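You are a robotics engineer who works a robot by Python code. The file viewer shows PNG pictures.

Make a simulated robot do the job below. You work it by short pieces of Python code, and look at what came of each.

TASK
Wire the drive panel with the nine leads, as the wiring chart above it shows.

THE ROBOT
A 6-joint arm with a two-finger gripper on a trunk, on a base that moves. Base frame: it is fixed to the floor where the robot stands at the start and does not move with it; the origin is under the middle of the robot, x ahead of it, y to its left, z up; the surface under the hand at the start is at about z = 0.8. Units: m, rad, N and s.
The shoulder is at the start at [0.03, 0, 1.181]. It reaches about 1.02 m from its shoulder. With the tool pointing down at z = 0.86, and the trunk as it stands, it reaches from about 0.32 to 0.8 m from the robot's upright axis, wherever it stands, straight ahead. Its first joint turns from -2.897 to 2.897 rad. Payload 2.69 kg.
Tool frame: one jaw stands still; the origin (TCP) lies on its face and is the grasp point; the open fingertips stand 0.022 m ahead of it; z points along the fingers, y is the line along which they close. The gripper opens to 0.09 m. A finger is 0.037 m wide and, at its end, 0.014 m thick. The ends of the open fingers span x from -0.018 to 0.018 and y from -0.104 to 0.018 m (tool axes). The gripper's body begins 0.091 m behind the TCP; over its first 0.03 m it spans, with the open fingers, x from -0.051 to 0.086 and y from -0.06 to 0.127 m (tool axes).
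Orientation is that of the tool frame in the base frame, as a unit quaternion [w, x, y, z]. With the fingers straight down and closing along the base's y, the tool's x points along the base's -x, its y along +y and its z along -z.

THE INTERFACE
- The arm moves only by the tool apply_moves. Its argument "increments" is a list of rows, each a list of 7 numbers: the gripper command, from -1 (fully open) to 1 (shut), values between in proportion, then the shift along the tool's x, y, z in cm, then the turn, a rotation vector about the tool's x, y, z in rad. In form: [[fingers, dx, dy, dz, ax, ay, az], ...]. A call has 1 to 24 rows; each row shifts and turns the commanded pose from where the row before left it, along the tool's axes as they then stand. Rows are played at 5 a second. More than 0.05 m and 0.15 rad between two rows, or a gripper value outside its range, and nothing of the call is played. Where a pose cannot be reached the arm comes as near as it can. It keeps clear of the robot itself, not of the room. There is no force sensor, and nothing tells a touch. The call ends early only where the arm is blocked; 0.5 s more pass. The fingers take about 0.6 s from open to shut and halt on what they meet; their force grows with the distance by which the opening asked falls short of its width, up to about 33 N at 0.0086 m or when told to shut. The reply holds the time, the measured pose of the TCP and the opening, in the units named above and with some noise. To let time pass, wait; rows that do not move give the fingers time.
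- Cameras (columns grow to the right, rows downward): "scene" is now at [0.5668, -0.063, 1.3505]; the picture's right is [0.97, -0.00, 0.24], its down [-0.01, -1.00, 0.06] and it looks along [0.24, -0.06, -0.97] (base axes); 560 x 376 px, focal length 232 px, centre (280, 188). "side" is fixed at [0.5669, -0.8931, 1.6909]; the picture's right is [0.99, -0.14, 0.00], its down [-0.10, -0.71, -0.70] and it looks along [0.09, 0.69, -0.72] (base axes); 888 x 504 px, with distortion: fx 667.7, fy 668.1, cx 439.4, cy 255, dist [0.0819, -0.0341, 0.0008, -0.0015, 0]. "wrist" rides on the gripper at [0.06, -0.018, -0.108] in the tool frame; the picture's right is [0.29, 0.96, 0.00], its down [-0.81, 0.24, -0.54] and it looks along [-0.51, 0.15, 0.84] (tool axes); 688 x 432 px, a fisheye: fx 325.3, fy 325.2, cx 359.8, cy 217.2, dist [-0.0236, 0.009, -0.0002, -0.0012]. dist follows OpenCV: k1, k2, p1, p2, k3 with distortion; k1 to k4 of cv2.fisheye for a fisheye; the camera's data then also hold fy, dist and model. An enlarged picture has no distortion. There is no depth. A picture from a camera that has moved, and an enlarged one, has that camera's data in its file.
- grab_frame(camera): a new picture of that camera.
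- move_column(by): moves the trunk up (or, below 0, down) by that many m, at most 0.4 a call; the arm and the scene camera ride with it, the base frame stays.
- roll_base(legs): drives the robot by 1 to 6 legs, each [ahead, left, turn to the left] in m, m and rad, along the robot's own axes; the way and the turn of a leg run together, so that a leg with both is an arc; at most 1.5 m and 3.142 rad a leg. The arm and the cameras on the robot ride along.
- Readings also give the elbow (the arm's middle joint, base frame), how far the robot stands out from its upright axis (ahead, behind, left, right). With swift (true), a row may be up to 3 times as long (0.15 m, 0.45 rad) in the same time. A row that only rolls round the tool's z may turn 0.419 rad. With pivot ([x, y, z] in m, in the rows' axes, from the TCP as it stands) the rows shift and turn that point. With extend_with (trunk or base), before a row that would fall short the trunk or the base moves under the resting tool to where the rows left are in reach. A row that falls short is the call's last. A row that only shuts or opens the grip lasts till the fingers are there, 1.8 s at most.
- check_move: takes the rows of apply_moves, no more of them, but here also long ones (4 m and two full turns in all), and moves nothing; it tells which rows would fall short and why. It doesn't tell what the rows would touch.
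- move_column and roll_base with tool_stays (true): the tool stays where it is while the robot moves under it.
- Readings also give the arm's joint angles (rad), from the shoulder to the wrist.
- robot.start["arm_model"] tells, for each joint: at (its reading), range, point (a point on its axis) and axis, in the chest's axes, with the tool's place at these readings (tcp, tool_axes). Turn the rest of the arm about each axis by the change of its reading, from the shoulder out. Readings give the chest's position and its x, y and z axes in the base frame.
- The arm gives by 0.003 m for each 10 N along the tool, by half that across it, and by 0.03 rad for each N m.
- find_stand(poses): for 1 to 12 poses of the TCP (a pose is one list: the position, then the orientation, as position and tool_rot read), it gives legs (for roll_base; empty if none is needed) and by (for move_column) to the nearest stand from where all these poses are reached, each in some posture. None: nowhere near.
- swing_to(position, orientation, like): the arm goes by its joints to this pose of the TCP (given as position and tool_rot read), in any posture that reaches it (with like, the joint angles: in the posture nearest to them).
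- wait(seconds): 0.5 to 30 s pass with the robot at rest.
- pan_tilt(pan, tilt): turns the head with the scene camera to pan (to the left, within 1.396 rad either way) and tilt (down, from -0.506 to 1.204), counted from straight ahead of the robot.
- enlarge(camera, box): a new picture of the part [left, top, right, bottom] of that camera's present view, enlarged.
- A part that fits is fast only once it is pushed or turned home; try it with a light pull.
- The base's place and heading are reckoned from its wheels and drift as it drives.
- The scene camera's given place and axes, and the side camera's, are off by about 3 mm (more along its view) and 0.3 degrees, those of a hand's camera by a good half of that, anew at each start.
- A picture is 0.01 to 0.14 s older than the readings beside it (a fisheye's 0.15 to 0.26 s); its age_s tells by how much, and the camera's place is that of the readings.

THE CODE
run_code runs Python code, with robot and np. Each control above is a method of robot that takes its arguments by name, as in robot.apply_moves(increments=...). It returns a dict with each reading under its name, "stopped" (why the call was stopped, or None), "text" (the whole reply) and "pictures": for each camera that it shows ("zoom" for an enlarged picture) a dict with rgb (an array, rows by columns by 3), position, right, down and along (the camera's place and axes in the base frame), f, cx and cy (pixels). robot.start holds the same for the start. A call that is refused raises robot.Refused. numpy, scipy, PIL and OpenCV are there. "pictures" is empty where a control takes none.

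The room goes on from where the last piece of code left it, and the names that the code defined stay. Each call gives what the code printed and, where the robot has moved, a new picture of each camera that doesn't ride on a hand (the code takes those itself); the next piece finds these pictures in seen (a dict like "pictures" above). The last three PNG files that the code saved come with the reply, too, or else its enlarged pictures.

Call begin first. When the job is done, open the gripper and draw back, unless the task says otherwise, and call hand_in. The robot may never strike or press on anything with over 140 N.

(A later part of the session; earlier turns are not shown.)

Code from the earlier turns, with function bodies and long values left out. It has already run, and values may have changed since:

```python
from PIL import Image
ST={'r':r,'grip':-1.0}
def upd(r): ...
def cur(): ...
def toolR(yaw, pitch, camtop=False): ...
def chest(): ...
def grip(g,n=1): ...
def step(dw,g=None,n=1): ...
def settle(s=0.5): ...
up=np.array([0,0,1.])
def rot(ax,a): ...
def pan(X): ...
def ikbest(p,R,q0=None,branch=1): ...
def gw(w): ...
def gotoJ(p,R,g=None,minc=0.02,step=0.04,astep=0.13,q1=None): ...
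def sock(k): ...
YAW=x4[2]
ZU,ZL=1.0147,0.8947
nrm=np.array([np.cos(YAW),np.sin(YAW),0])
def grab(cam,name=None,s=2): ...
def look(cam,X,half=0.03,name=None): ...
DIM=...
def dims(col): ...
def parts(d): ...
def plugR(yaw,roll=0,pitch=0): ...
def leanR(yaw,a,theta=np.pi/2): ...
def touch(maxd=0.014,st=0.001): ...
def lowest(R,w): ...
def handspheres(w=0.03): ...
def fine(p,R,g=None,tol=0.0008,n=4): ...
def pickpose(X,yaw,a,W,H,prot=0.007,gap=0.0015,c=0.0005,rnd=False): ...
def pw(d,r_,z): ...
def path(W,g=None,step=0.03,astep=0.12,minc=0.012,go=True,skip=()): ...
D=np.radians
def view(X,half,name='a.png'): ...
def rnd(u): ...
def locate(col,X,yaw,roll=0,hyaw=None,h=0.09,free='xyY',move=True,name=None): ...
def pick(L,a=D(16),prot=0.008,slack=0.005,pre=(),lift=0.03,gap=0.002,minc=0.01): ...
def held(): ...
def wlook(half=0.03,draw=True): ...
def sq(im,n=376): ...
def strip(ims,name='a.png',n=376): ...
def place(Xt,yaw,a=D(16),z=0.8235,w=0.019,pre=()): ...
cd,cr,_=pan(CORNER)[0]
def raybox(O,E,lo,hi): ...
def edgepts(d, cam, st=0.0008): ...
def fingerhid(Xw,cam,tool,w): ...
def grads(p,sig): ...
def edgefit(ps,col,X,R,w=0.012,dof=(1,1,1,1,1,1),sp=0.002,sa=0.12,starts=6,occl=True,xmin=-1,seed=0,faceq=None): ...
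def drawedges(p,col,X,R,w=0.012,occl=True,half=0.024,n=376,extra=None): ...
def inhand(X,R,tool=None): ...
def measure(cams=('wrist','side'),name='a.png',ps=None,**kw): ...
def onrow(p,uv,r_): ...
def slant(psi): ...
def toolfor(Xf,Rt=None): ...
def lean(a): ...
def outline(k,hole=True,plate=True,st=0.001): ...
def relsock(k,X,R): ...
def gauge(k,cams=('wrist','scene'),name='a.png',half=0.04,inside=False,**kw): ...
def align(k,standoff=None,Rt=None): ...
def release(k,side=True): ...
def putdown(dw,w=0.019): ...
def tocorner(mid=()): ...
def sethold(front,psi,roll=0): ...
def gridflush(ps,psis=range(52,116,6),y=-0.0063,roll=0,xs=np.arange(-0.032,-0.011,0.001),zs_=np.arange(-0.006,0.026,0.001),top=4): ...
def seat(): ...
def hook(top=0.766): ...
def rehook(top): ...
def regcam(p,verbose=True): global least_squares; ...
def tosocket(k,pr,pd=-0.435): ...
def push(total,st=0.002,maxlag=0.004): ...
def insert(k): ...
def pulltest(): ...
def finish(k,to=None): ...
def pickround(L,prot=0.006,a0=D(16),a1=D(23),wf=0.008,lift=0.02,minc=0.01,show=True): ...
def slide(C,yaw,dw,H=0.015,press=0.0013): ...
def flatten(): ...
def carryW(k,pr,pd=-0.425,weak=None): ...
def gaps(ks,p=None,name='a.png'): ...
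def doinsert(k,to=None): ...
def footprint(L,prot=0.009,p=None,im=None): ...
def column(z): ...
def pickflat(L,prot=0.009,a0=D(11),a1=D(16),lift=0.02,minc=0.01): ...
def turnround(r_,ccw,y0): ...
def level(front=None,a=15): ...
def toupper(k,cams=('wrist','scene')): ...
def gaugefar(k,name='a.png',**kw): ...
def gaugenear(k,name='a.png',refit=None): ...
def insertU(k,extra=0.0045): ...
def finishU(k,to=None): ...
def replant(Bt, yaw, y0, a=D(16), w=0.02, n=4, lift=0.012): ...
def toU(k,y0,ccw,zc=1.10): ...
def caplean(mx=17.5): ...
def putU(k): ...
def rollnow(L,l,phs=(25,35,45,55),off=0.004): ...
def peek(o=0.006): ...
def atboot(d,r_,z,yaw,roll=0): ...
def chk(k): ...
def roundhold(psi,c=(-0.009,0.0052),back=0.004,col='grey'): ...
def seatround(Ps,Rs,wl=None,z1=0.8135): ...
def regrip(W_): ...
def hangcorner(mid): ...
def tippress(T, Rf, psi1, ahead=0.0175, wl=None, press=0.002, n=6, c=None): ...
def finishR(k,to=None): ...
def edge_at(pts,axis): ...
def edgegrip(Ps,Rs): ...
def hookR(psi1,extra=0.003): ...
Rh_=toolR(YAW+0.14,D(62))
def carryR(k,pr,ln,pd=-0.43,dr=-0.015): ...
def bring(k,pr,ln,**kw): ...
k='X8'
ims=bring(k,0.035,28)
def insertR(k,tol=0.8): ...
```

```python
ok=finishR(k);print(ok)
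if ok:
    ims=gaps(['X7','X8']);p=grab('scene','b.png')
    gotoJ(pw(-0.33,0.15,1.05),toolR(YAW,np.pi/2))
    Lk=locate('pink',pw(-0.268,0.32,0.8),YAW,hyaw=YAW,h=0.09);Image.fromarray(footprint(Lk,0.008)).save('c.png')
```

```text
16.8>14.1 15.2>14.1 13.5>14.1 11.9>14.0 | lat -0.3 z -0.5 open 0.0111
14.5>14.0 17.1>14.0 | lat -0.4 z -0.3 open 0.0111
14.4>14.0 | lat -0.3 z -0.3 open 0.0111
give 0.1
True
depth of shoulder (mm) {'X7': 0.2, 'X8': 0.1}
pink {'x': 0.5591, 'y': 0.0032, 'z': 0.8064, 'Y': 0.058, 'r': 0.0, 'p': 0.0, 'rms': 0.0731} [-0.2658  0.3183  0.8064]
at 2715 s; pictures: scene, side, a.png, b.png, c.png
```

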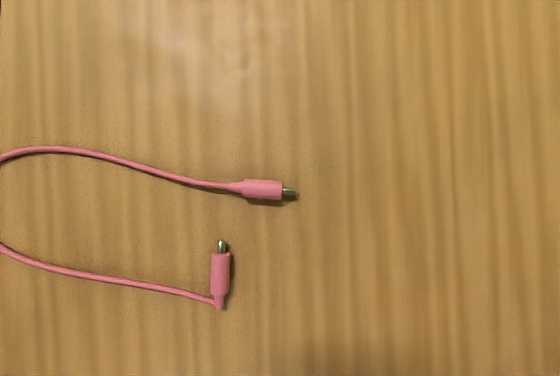

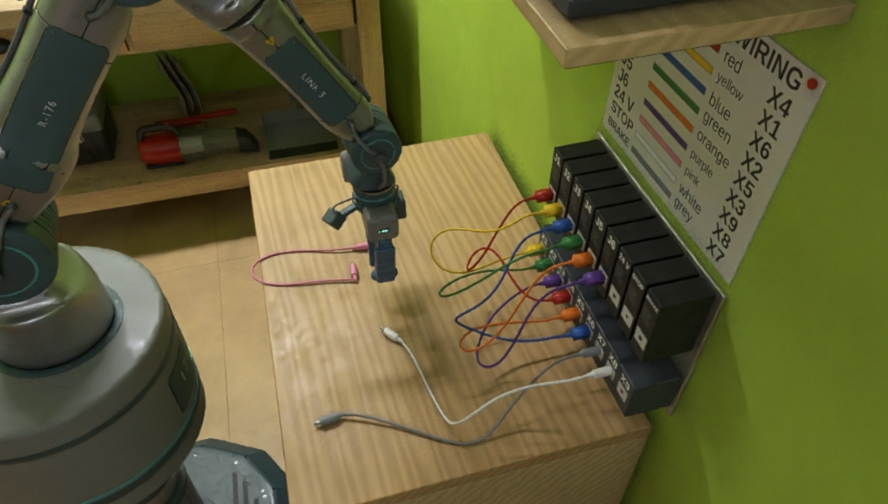

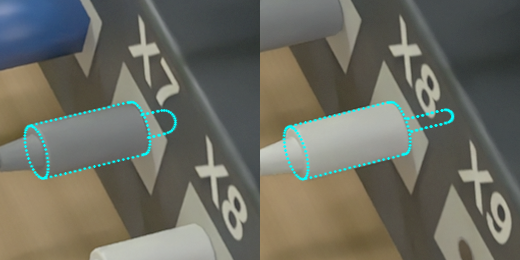

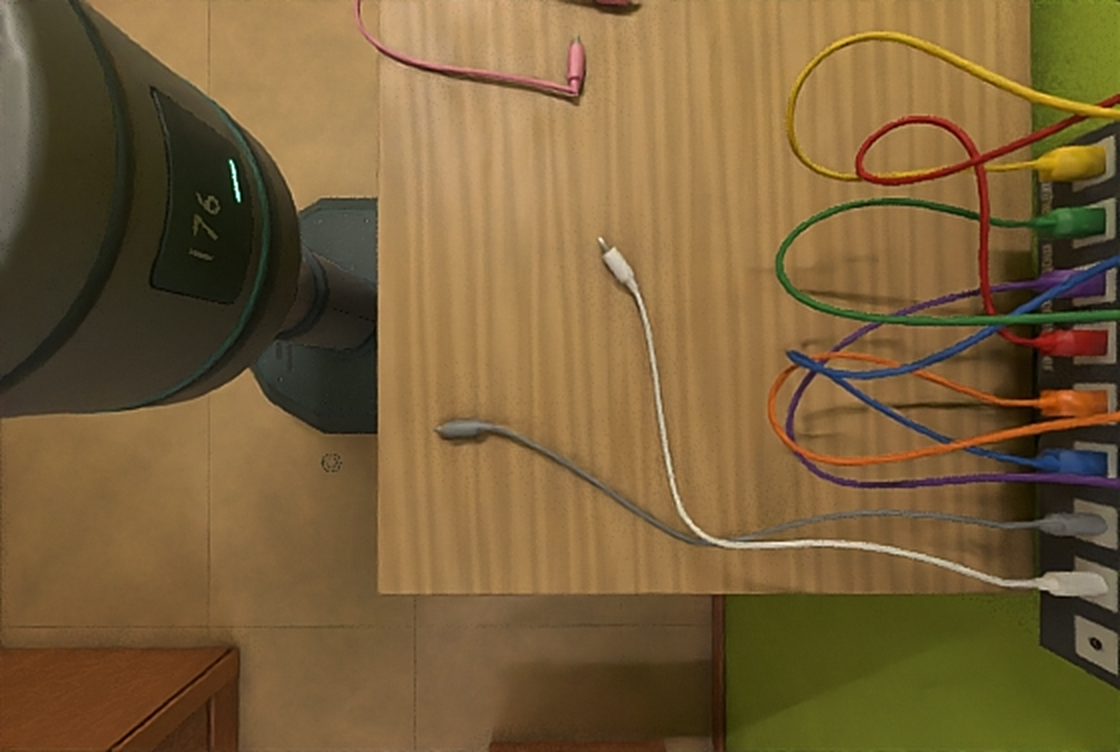

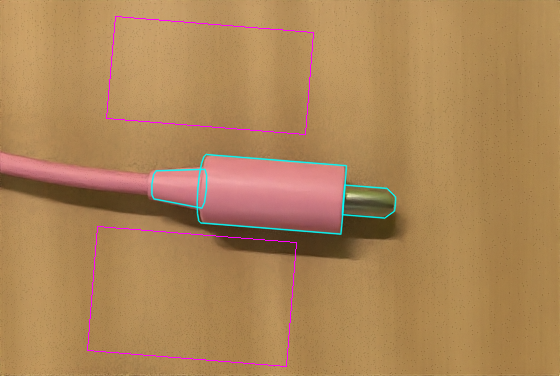

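```python
ims=pickround(Lk,prot=0.009,wf=0.0075,lift=0.006,show=False)
Rs=toolR(YAW,np.pi/2);Ps=pw(-0.275,cr+0.0022,0.84)
W=[(pw(-0.285,0.36,0.834),leanR(0.15,D(18))),(pw(-0.27,0.55,0.834),leanR(YAW+0.15,D(8))),(Ps-[0,0,0.004],Rs)]
if ST['r']['opening']>0.0087:
    print(path(W,go=False));path(W,step=0.009,astep=0.07,minc=0.002);settle();print(ST['r']['opening'])
    if ST['r']['opening']>0.0085: ims+=edgegrip(Ps,Rs)
strip(ims,n=300)
```

```text
err [ 0.0006 -0.0004  0.0012] [-0.003   0.0011  0.0018] opening 0.0094 0.0094 0.01
(array([-0.7817,  0.9531,  0.    ,  1.3812,  0.001 ,  0.806 ,  0.7754]), (('fixed', 'table'), 0.0092), np.float64(0.4312965949894598))
0.0095
rest [ 1.6 -0.2] 0.8195 0.0095
z 0.8191 0.8133 0.8133 opening 0.0121 0.0111 0.0111
in hand {'front': array([-30.3,  -4.9,   7.2]), 'psi': np.float64(88.8), 'skew': np.float64(-0.1), 'roll': np.float64(-0.0)} score 0.623
at 2753 s; pictures: scene, side, a.png
```

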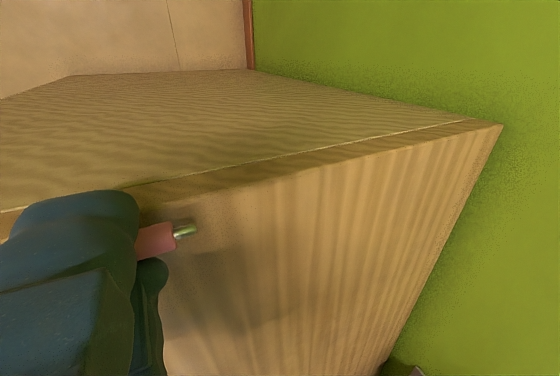

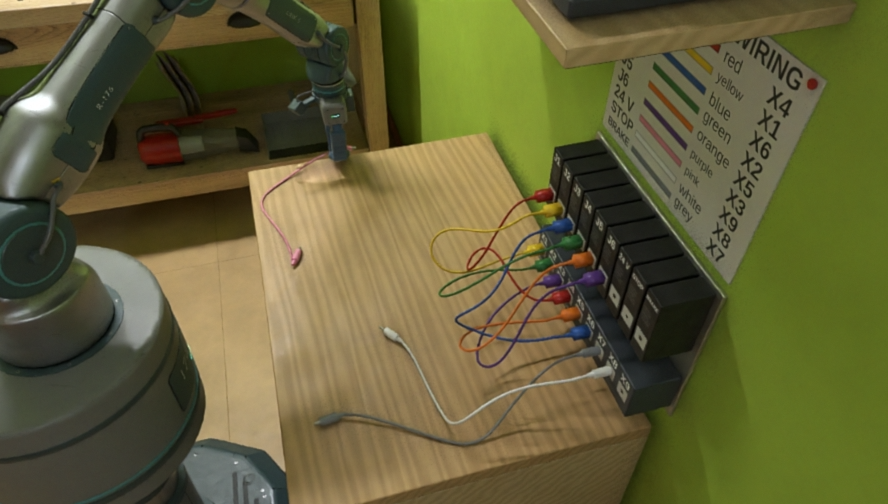

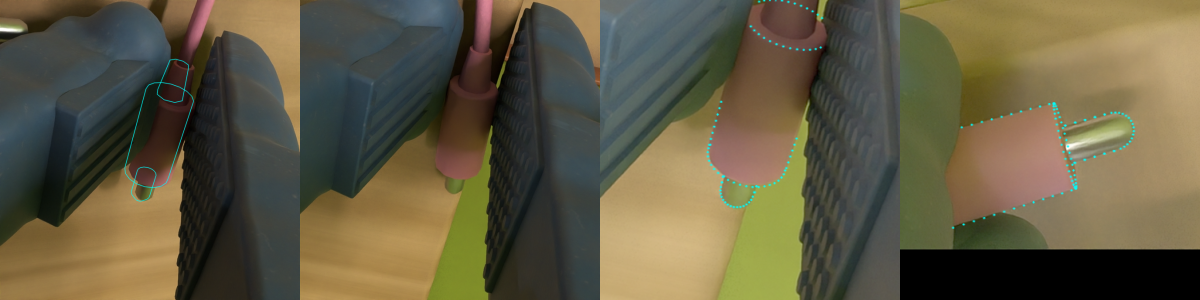

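```python
column(1.18)
hangcorner([(pw(-0.33,0.55,1.0),leanR(YAW+0.2,0,D(80))),(pw(-0.36,0.48,1.29),leanR(YAW+0.4,0,D(55)))])
column(1.03)
sethold([-0.030,-0.006,0.007],D(89))
Tf=pw(cd,0.565,0.785);Rf=plugR(YAW+0.1,0,D(5))
l_=dims('pink')['l'];P,R=toolfor(Tf-Rf[:,0]*(l_+0.010),Rf)
W=[(P-nrm*0.015+up*0.05,R),(P-nrm*0.012,R),(P,R)];print(path(W,go=False));path(W,step=0.012,minc=0.008);settle()
tippress(Tf,Rf,D(78),ahead=0.0165,press=0.003,wl=0.0084,n=4)
ims=gridflush([look(c,held()[0],0.03) for c in('wrist','scene')],psis=range(66,96,6),top=3,y=-0.006,xs=np.arange(-0.034,-0.016,0.001));strip(ims)
```

```text
(array([-1.3719,  0.1113,  0.    ,  1.8112, -0.5621,  1.1632,  1.5806]), (('fixed', 'table'), 0.0296), np.float64(0.5680182482324233))
(array([-1.0391,  0.6019,  0.    ,  2.0414,  0.1149,  0.5408,  0.8337]), (('mov', 'table'), 0.0283), np.float64(0.5290339288879605))
[[-2.3, 0.3, 1.2], [-3.1, -0.5, 0.6], [-3.5, 0.5, -0.2], [-3.6, 0.6, -0.5], [-3.5, 0.3, -0.1]] 0.0112 0.0115
in hand {'front': array([-26.1,  -5.4,   8.4]), 'psi': np.float64(81.1), 'skew': np.float64(0.2), 'roll': np.float64(-0.0)} score 0.577
at 2795 s; pictures: scene, side, a.png
```

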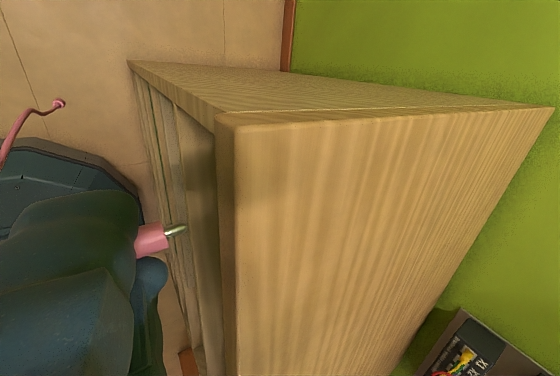

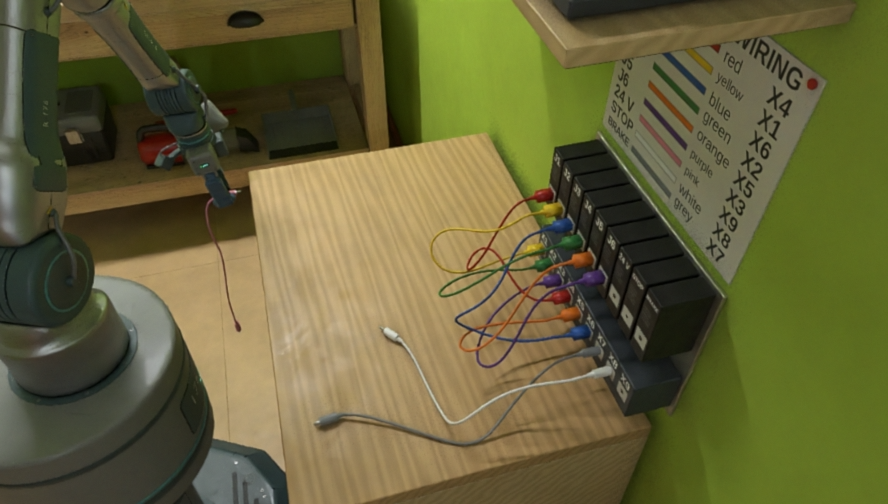

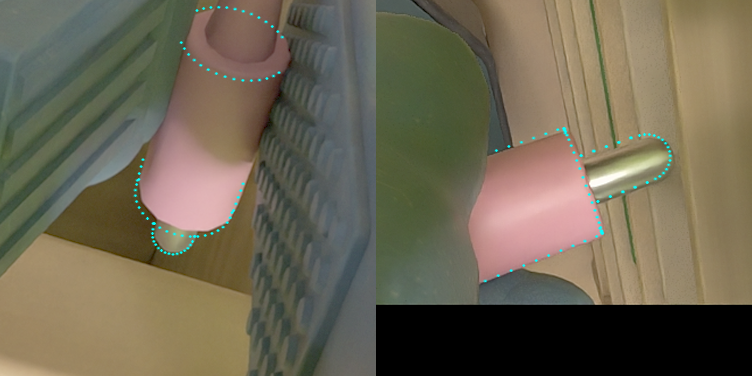

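```python
def hookB(psi1,extra=0.003):
    d=dims(ST['hold']['col']);H=ST['hold'];y=-d['W']/2+0.0003
    P0=pw(cd-0.055,0.56,0.755)
    path([(pw(cd-0.058,0.56,0.78),Rh_),(P0,Rh_)],step=0.012);settle();fine(P0,Rh_,n=3)
    X,R=held();e=H['R'][:,0];a0=(-0.008-H['X'][0])/-e[0];c=H['X']-a0*e;P,Q=cur();top=max((X+p_@R.T)[:,2].max() for p_ in parts(d)[::2])
    step([0,0,0.7725-0.003-top]);settle();z0=(cur()[0]+Q@c)[2]
    reach=a0-0.003;step(nrm*(cd-reach-pan(cur()[0]+Q@c)[0,0]),n=6);settle();print('in',np.round((pan(cur()[0]+Q@c)[0]-[cd,0.56,0.7725])*1000,1),'a0',round(a0,4))
    zt=0.7725-d['W']/2+reach*np.tan(D(62)-psi1)+extra
    grip(gw(0.008),2);step([0,0,zt-(z0+(cur()[0]+Q@c)[2])/2],n=8);settle();print('up',np.round((pan(cur()[0]+Q@c)[0]-[cd,0.56,0.7725])*1000,1),'aim',round((zt-0.7725)*1000,1),ST['r']['opening'])
    grip(1,1);step([0,0,-0.005]);step(-nrm*0.035,n=3);sethold([c[0]-a0*np.sin(psi1),y,c[2]+a0*np.cos(psi1)],psi1);step([0,0,0.05],n=3);settle()
    return gridflush([look(c_,held()[0],0.03) for c_ in('wrist','scene')],psis=range(48,84,5),top=3,y=y,xs=np.arange(-0.034,-0.014,0.001))
ims=hookB(D(59));strip(ims);print(ST['r']['opening'])
```

```text
in [-12.9  -1.2 -17.2] a0 0.0183
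up [-14.3  -2.4  -1.7] aim -2.5 0.0116
in hand {'front': array([-22.5,  -6.7,  19. ]), 'psi': np.float64(60.6), 'skew': np.float64(-3.3), 'roll': np.float64(0.2)} score 0.666
0.0111
at 2814 s; pictures: scene, side, a.png
```

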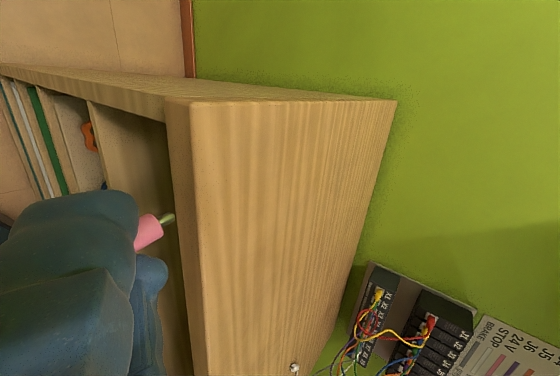

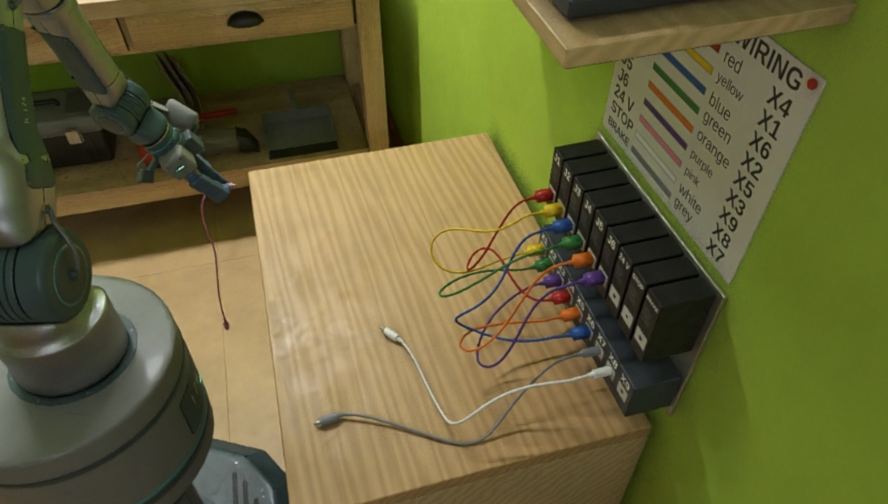

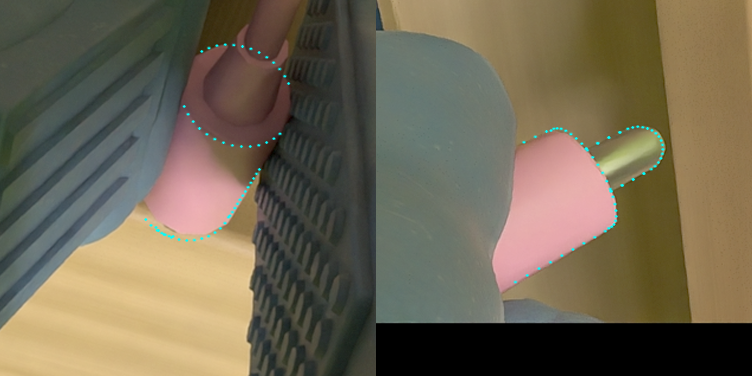

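```python
k='X9';flatten();W1,W2,W3,Rk=carryR(k,0.01,40,dr=-0.005)
path(W1[:1],step=0.025);column(1.18)
print(path(W1[1:]+W2,go=False));path(W1[1:],step=0.025);path(W2,step=0.018);upd(robot.pan_tilt(pan=-0.45,tilt=0.5));settle(4)
path(W3[:1],step=0.008);settle(1)
p=grab('side','b.png',2)
```

```text
(array([ 0.8819,  0.0911,  0.    ,  2.0233,  0.8921,  1.5287, -1.0254]), (('fixed', 'table'), 0.2107), np.float64(0.6458390519132305))
at 2844 s; pictures: scene, side, b.png
```

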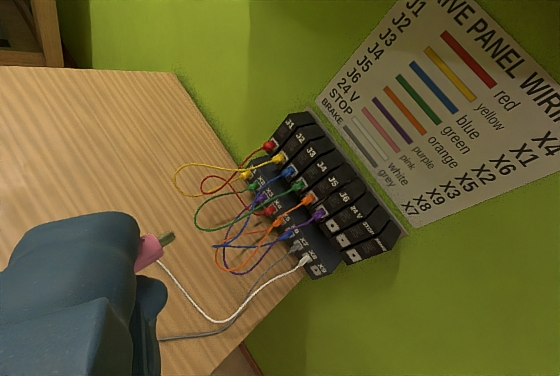

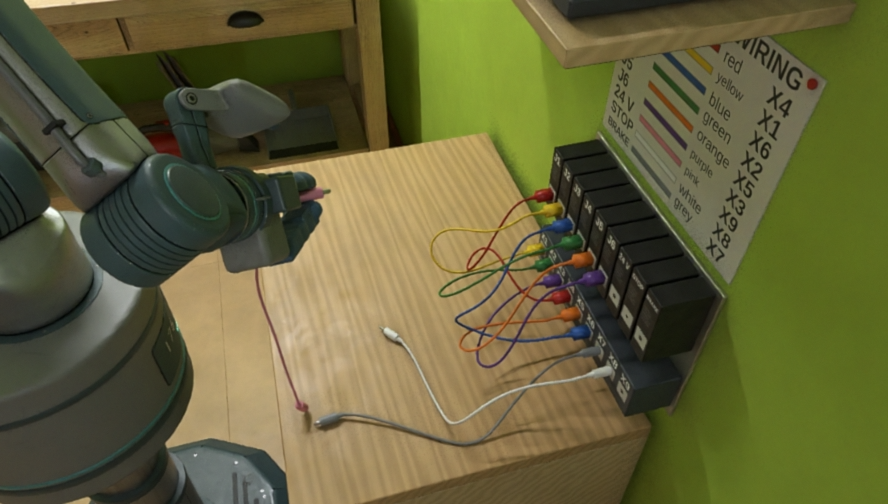

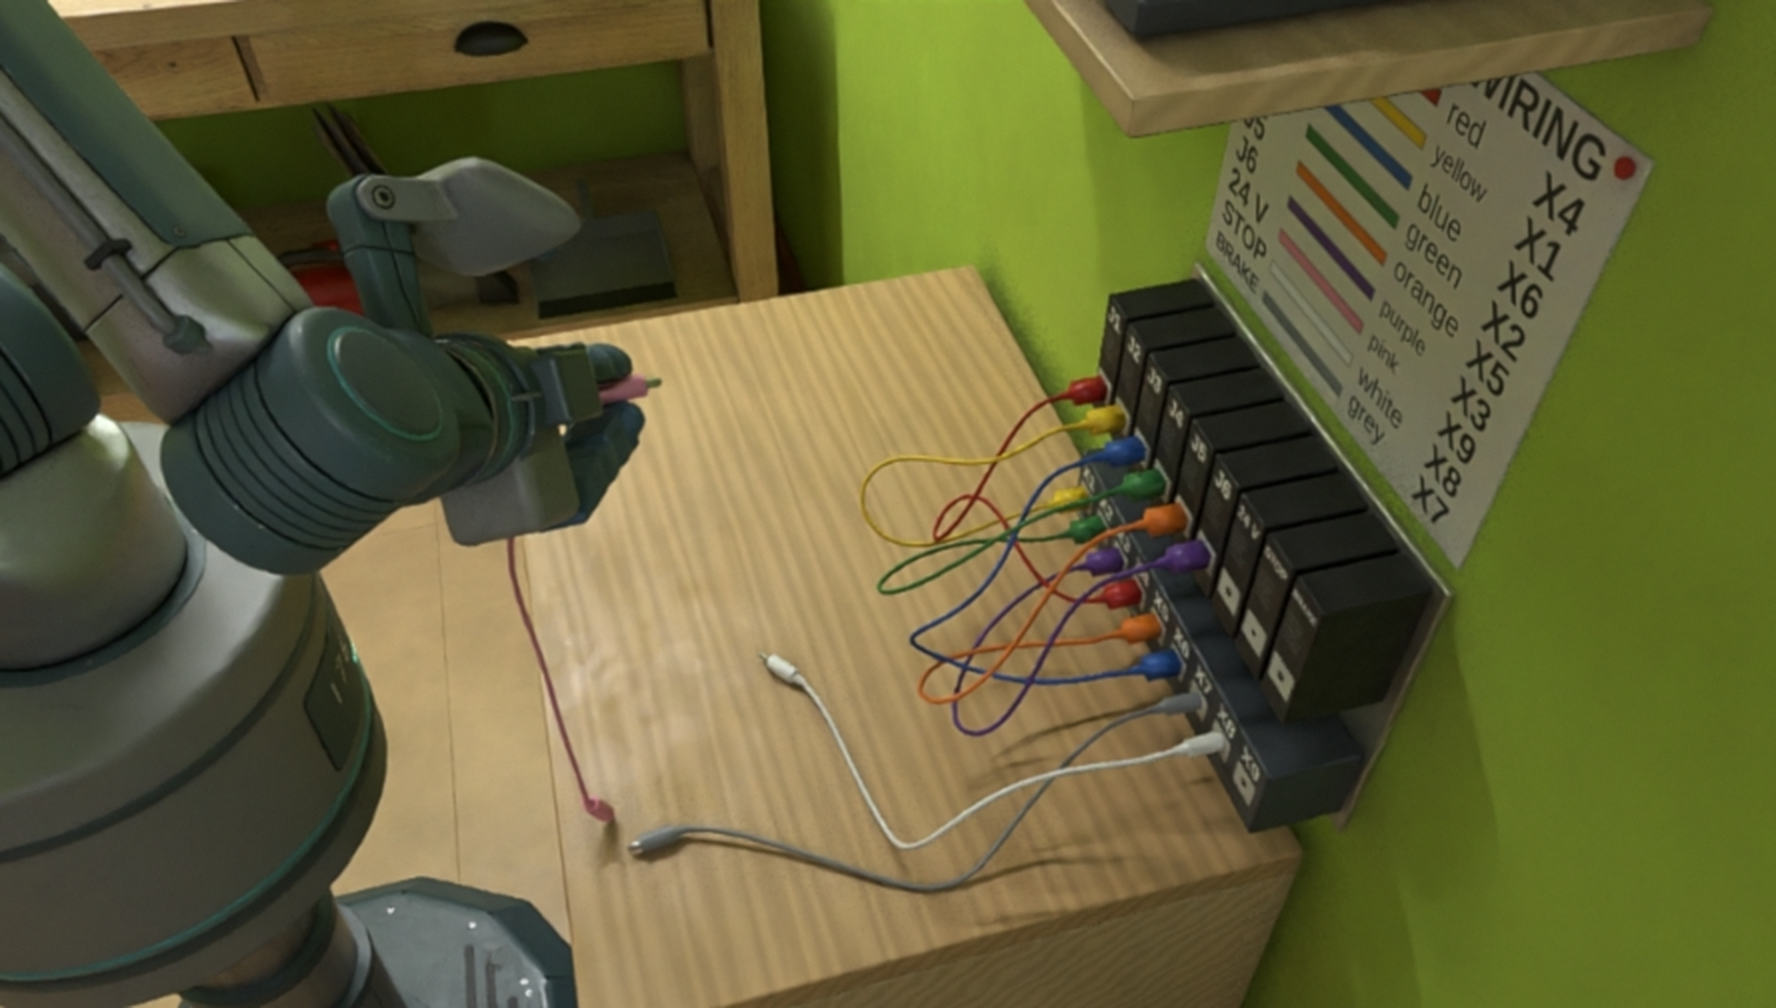

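```python
step([0,0,0.03],n=3)
W1,W2,W3,Rk=carryR(k,0.048,40,pd=-0.415,dr=-0.005)
path([(W3[0][0]+up*0.03,W3[0][1])],step=0.005);settle(3);path(W3[:1],step=0.008)
path(W3[1:3],step=0.011);column(1.05);print(path(W3[3:],go=False));path(W3[3:],step=0.011);settle(1)
P,R=toolfor(sock(k)-nrm*(0.0095+0.009),Rk);path([(P,R)],step=0.01);settle();fine(P,R,n=3)
ims=gauge(k,starts=8,sp=0.0015,sa=0.06)
```

```text
(array([ 0.701 ,  1.0877,  0.    ,  1.0383,  1.0193,  1.3231, -0.8984]), (('heel', 'table'), 0.0748), np.float64(1.3230652287033708))
reg wrist 52 [-0.1 -0.  -1.4  1.   2.1  0.9] med 0.04
reg scene 107 [-0.8 -0.2 -0.   0.8 -1.7 -0.3] med 0.02
hand {'front': array([-22.4,  -6.7,  19.3]), 'psi': np.float64(59.5), 'skew': np.float64(-1.8), 'roll': np.float64(-0.0)} score 0.664
X9 {'tip': [-8.6, 1.5, -0.7], 'front': [-18.1, 1.5, -0.4], 'yaw': -0.4, 'pitch': -1.8}
at 2875 s; pictures: scene, side, a.png
```

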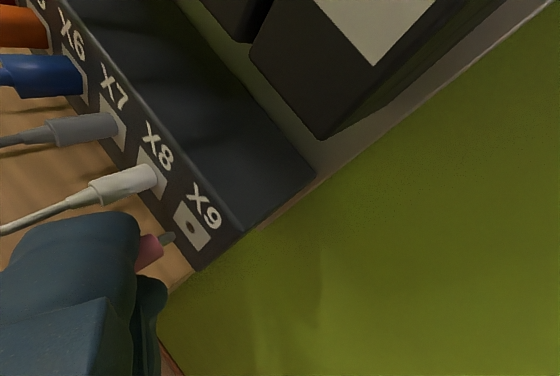

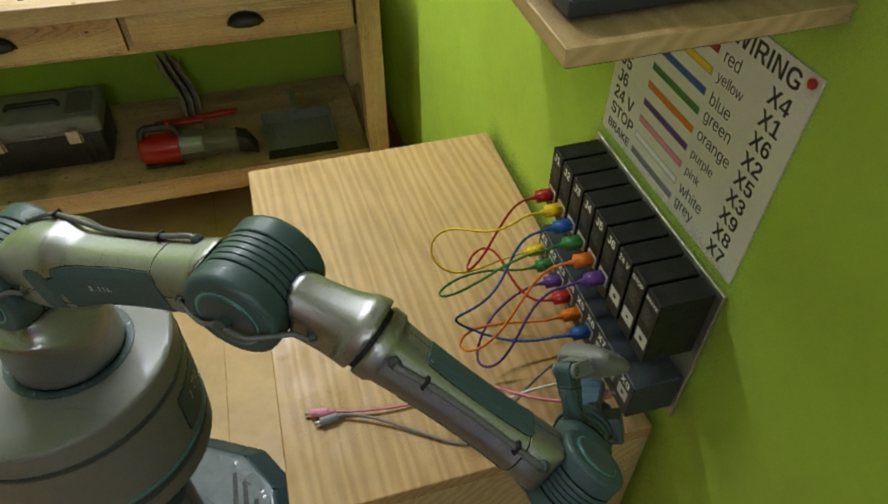

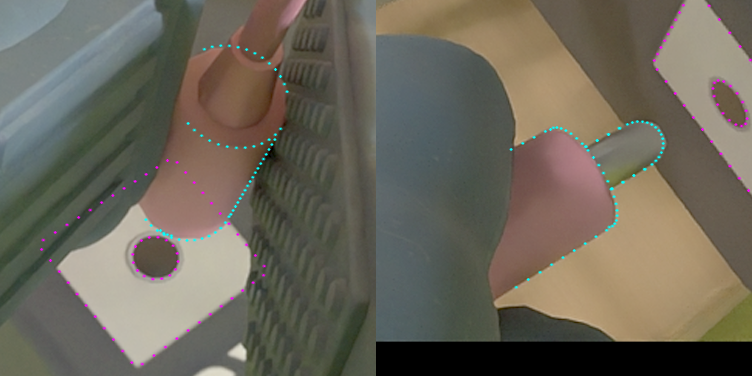

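```python
insertR(k,tol=1.0)
```

```text
reg wrist 52 [-0.1 -0.7 -0.5  1.7  1.2  1.1] med 0.03
reg scene 94 [-0.8 -0.3 -0.2  0.6 -1.8  0.1] med 0.02
hand {'front': array([-21.1,  -5.6,  20.9]), 'psi': np.float64(60.6), 'skew': np.float64(-1.8), 'roll': np.float64(0.0)} score 0.632
X9 {'tip': [-4.5, -0.5, -0.9], 'front': [-13.9, -0.4, -1.0], 'yaw': -0.8, 'pitch': 0.6}
reg wrist 52 [-0.4 -0.4 -0.6  1.2  0.2  1. ] med 0.03
reg scene 93 [-0.8 -0.2 -0.1  0.7 -1.6 -0.2] med 0.02
hand {'front': array([-22.6,  -7.2,  20.2]), 'psi': np.float64(60.4), 'skew': np.float64(-1.5), 'roll': np.float64(0.0)} score 0.659
X9 {'tip': [-1.6, -0.6, 0.4], 'front': [-11.1, -0.6, 0.4], 'yaw': 0.2, 'pitch': -0.1}
0.1>0.4 1.8>1.2 3.5>3.1 5.2>4.0 | lat -0.4 z 1.3 open 0.0111
7.0>5.1 8.7>5.4 10.5>8.1 12.2>10.5 14.0>10.6 | lat -0.1 z 0.2 open 0.0111
reg wrist 54 [-0.5 -0.2 -0.9  1.2  0.7  0.7] med 0.03
reg scene 66 [-0.7 -0.3 -0.2  0.8 -1.7 -0.2] med 0.03
hand {'front': array([-21.7,  -7. ,  20.2]), 'psi': np.float64(59.5), 'skew': np.float64(-2.3), 'roll': np.float64(-0.0)} score 0.605
X9 {'tip': [9.8, -0.1, 0.1], 'front': [0.3, -0.2, 0.3], 'yaw': 0.5, 'pitch': -1.7}
at 2886 s; pictures: scene, side, a.png
```

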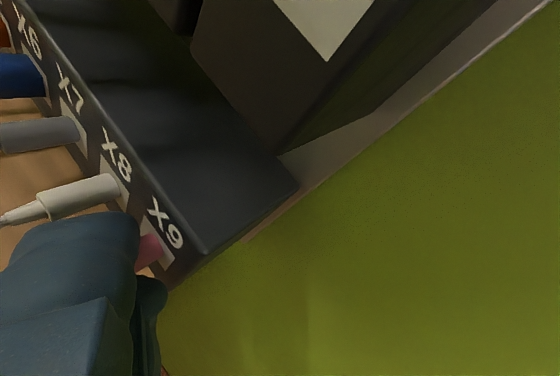

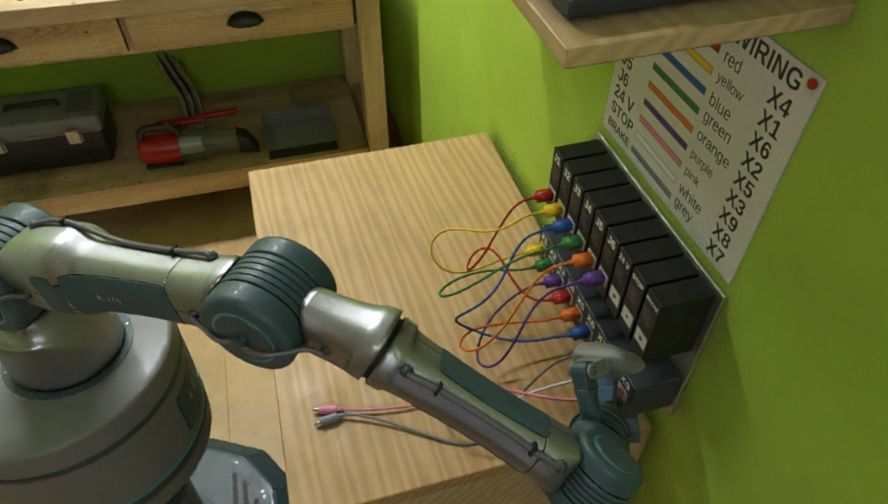

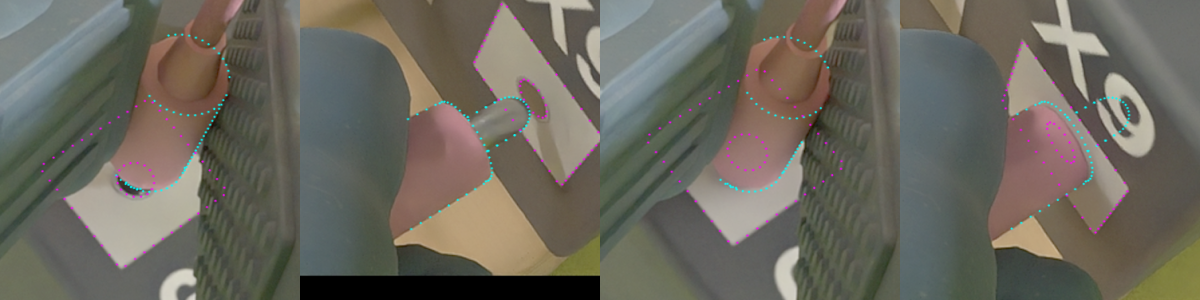

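```python
ok=finishR(k);print(ok)
if ok:
    ims=gaps(['X7','X8','X9']);p=grab('scene','b.png');column(0.99)
    Lk=locate('pink',pw(-0.425,-0.012,0.8),YAW+np.pi,hyaw=YAW-np.pi/2,h=0.08);Image.fromarray(footprint(Lk,0.008)).save('c.png')
```

```text
12.1>10.5 10.3>10.5 8.4>10.5 | lat 0.1 z 0.0 open 0.0111
11.0>10.5 13.6>10.6 | lat -0.2 z 0.0 open 0.0111
10.9>10.5 | lat -0.1 z -0.1 open 0.0111
give 0.1
True
depth of shoulder (mm) {'X7': 0.2, 'X8': 0.1, 'X9': 0.0}
Traceback (most recent call last):
  File "code45", line 6, in locate
    if move: hover(X,h,hyaw)
             ~~~~~^^^^^^^^^^
  File "code31", line 6, in hover
    gotoJ(P,R);settle()
    ~~~~~^^^^^
  File "code21", line 76, in gotoJ
    L=planJ(np.array(p,float),R,q1)
  File "code21", line 59, in planJ
    if q1 is None: raise Exception('no IK')
                   ^^^^^^^^^^^^^^^^^^^^^^^^
Exception: no IK
at 2907 s; pictures: scene, side, a.png, b.png
```

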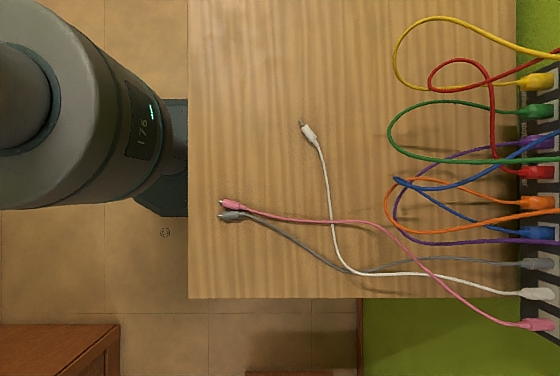

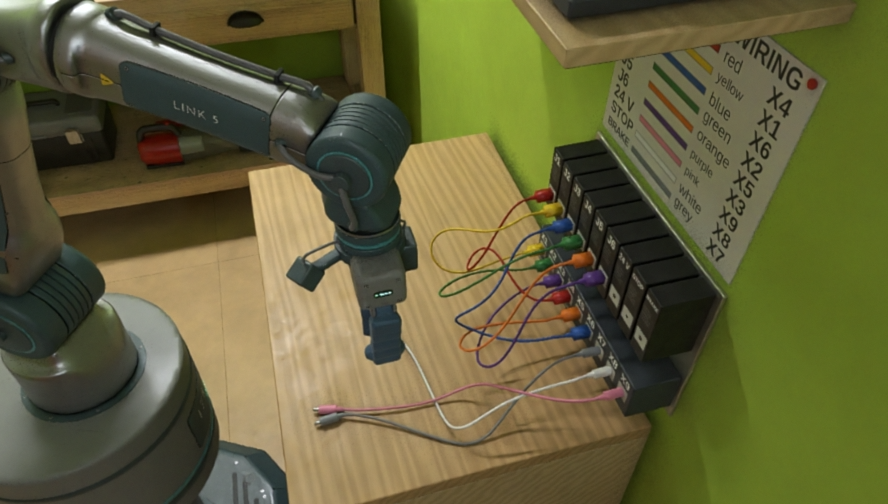

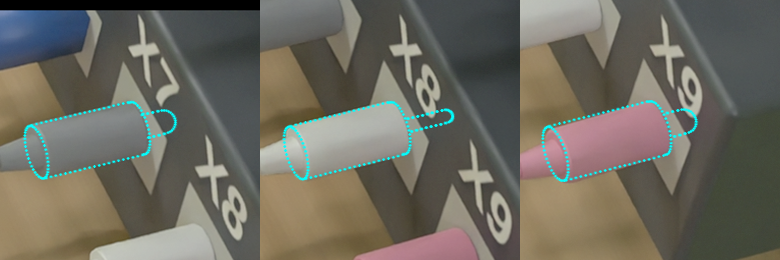

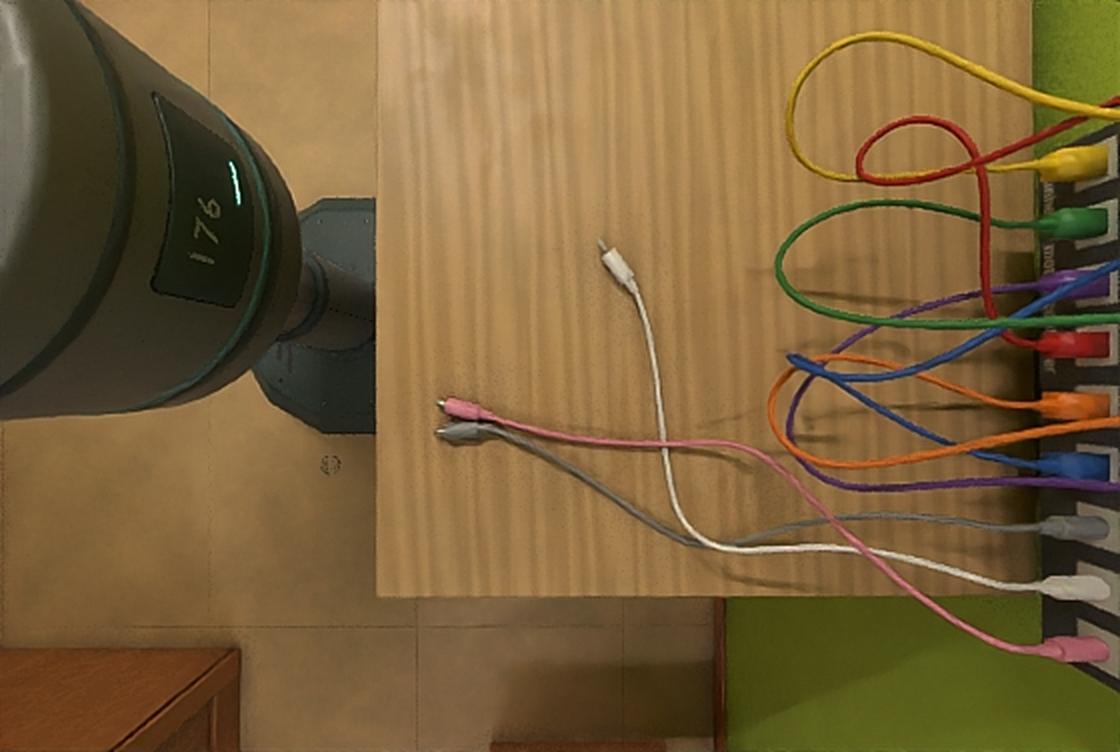

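```python
Lk=locate('pink',pw(-0.415,-0.012,0.8),YAW+np.pi-0.25,hyaw=YAW,h=0.08)
Lr=locate('grey',pw(-0.415,-0.034,0.8),YAW+np.pi+0.1,move=False)
Image.fromarray(np.hstack([footprint(Lk,0.008),Lr['im']])).save('c.png')
```

```text
pink {'x': 0.4624, 'y': -0.3359, 'z': 0.8064, 'Y': 3.0231, 'r': 0.0, 'p': 0.0, 'rms': 0.0743} [-0.4087 -0.0041  0.8064]
grey {'x': 0.4636, 'y': -0.356, 'z': 0.8064, 'Y': 3.3406, 'r': 0.0, 'p': 0.0, 'rms': 0.192} [-0.4102 -0.0242  0.8064]
at 2910 s; pictures: scene, side, c.png
```

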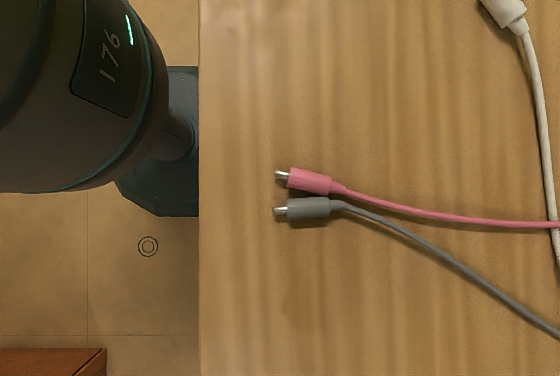

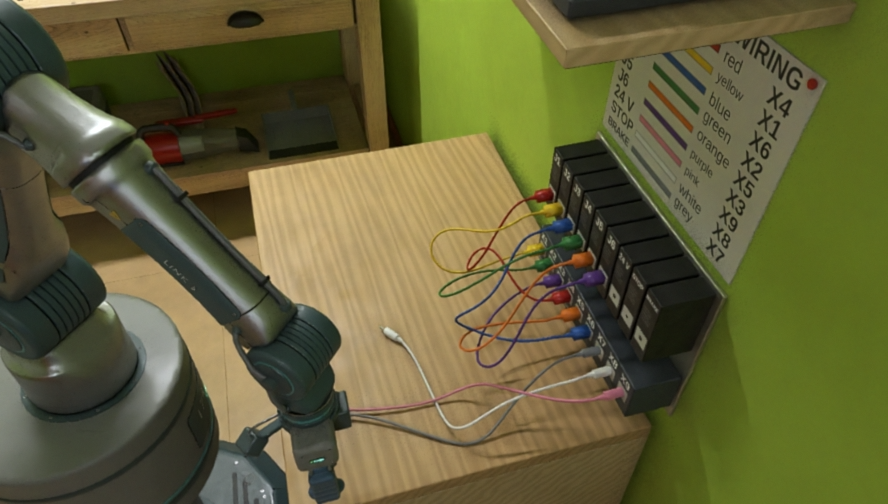

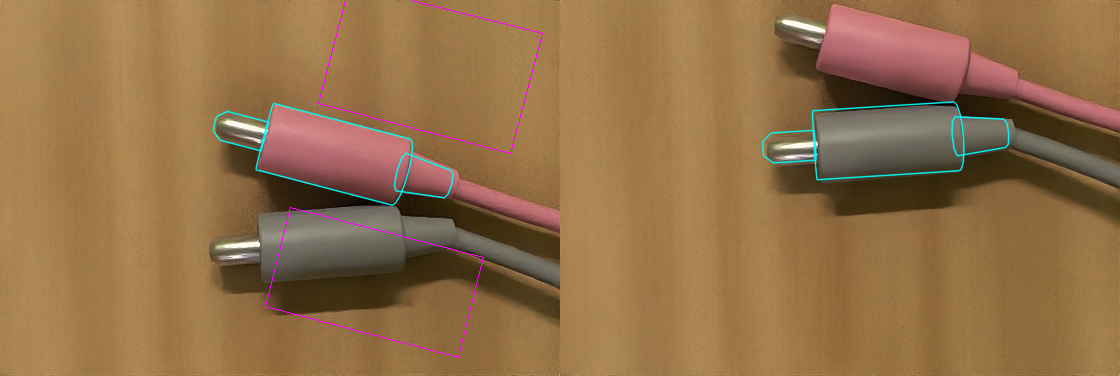

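```python
h=np.array([np.cos(Lk['yaw']),np.sin(Lk['yaw']),0]);l=np.cross(up,h);R=toolR(Lk['yaw']+0.08,np.pi/2)
P=np.array([Lk['X'][0],Lk['X'][1],0.8245])+h*(0.018+0.002)+l*0.0068
print(ikbest(P,R));gotoJ(P+[0,0,0.03],R,gw(0.002),minc=0.005);print(fine(P+[0,0,0.014],R,n=4));step([0,0,-0.014],n=4);settle();print(cur()[0]-P)
ims=[look('wrist',Lk['X'],0.035)['rgb']]
step(l*0.012,n=4);step(-l*0.0105,n=3);step(-h*0.016,n=5);settle();ims.append(look('wrist',Lk['X'],0.035)['rgb'])
step(l*0.014,n=5);step(-l*0.0135,n=3);settle();ims.append(look('wrist',Lk['X'],0.035)['rgb']);strip(ims);p=view(Lk['X'],0.04,'b.png')
```

```text
[ 0.4722  0.2544  0.      2.3973 -0.0016  0.4902  2.8433]
[0.0003 0.0004 0.0003]
[-0.0007 -0.0001  0.0005]
at 2927 s; pictures: scene, side, a.png, b.png
```

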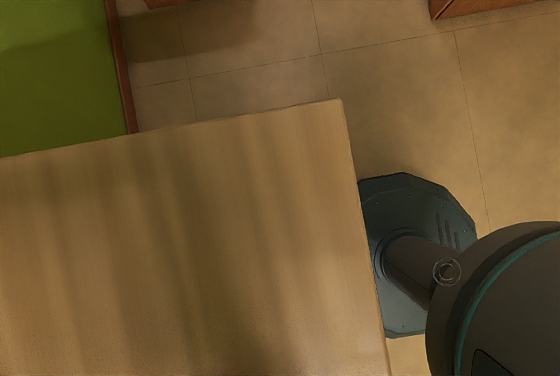

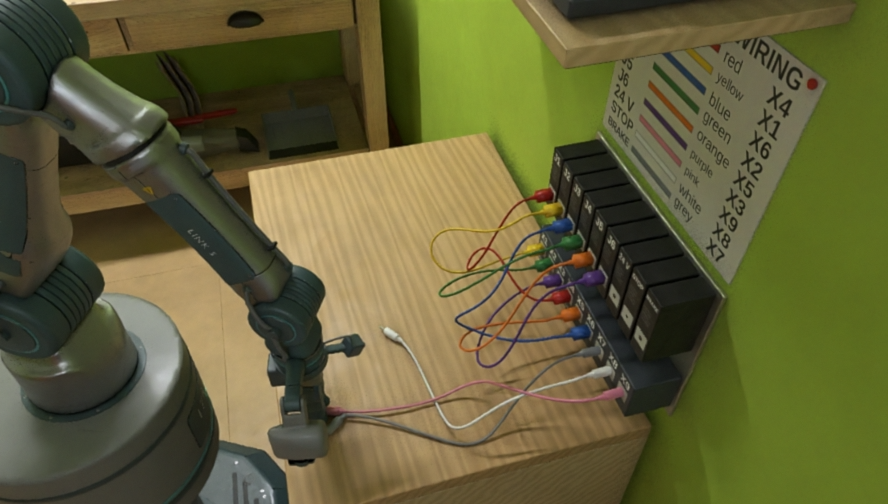

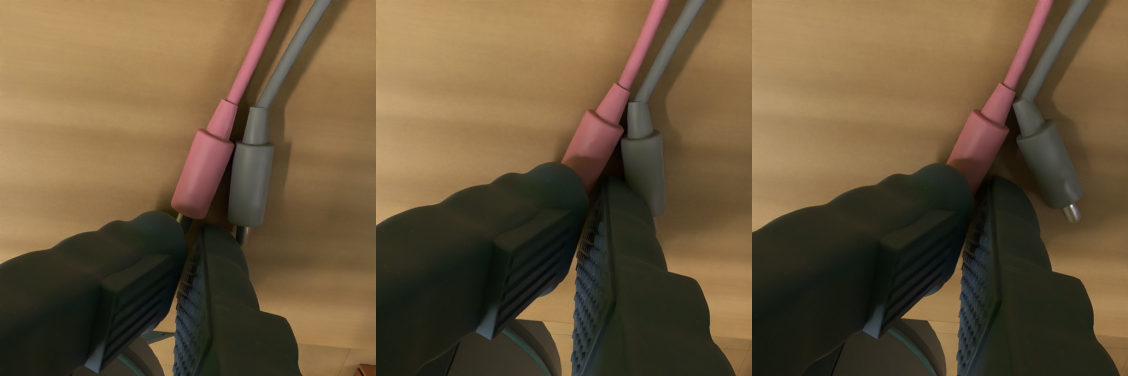

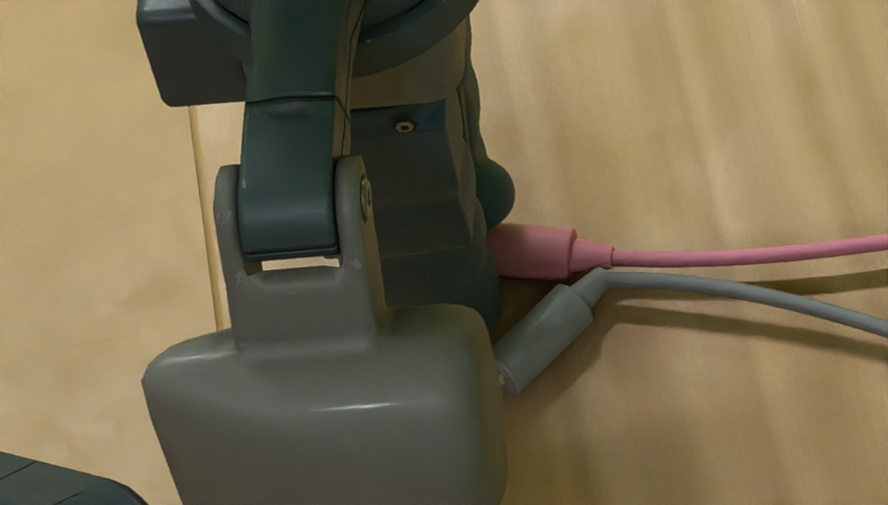

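```python
step(-h*0.010,n=4);step(-l*0.008-h*0.004,n=4);step(-l*0.026-h*0.004,n=9);settle();im=look('wrist',Lk['X']-l*0.02-h*0.015,0.045)['rgb']
step(l*0.003);step([0,0,0.035],n=3);grip(0.5,2);settle(1)
Lk=locate('pink',Lk['X']-l*0.034,Lk['yaw'],hyaw=YAW,h=0.08)
Image.fromarray(np.hstack([im,footprint(Lk,0.008)])).save('c.png')
```

```text
pink {'x': 0.4816, 'y': -0.3026, 'z': 0.8064, 'Y': 2.7844, 'r': 0.0, 'p': 0.0, 'rms': 0.0577} [-0.385   0.0262  0.8064]
Traceback (most recent call last):
  File "code218", line 4, in <module>
    Image.fromarray(np.hstack([im,footprint(Lk,0.008)])).save('c.png')
                    ~~~~~~~~~^^^^^^^^^^^^^^^^^^^^^^^^^^
ValueError: all the input array dimensions except for the concatenation axis must match exactly, but along dimension 0, the array at index 0 has size 688 and the array at index 1 has size 376
at 2943 s; pictures: scene, side, 3474_zoom.png, 3482_zoom.png
```

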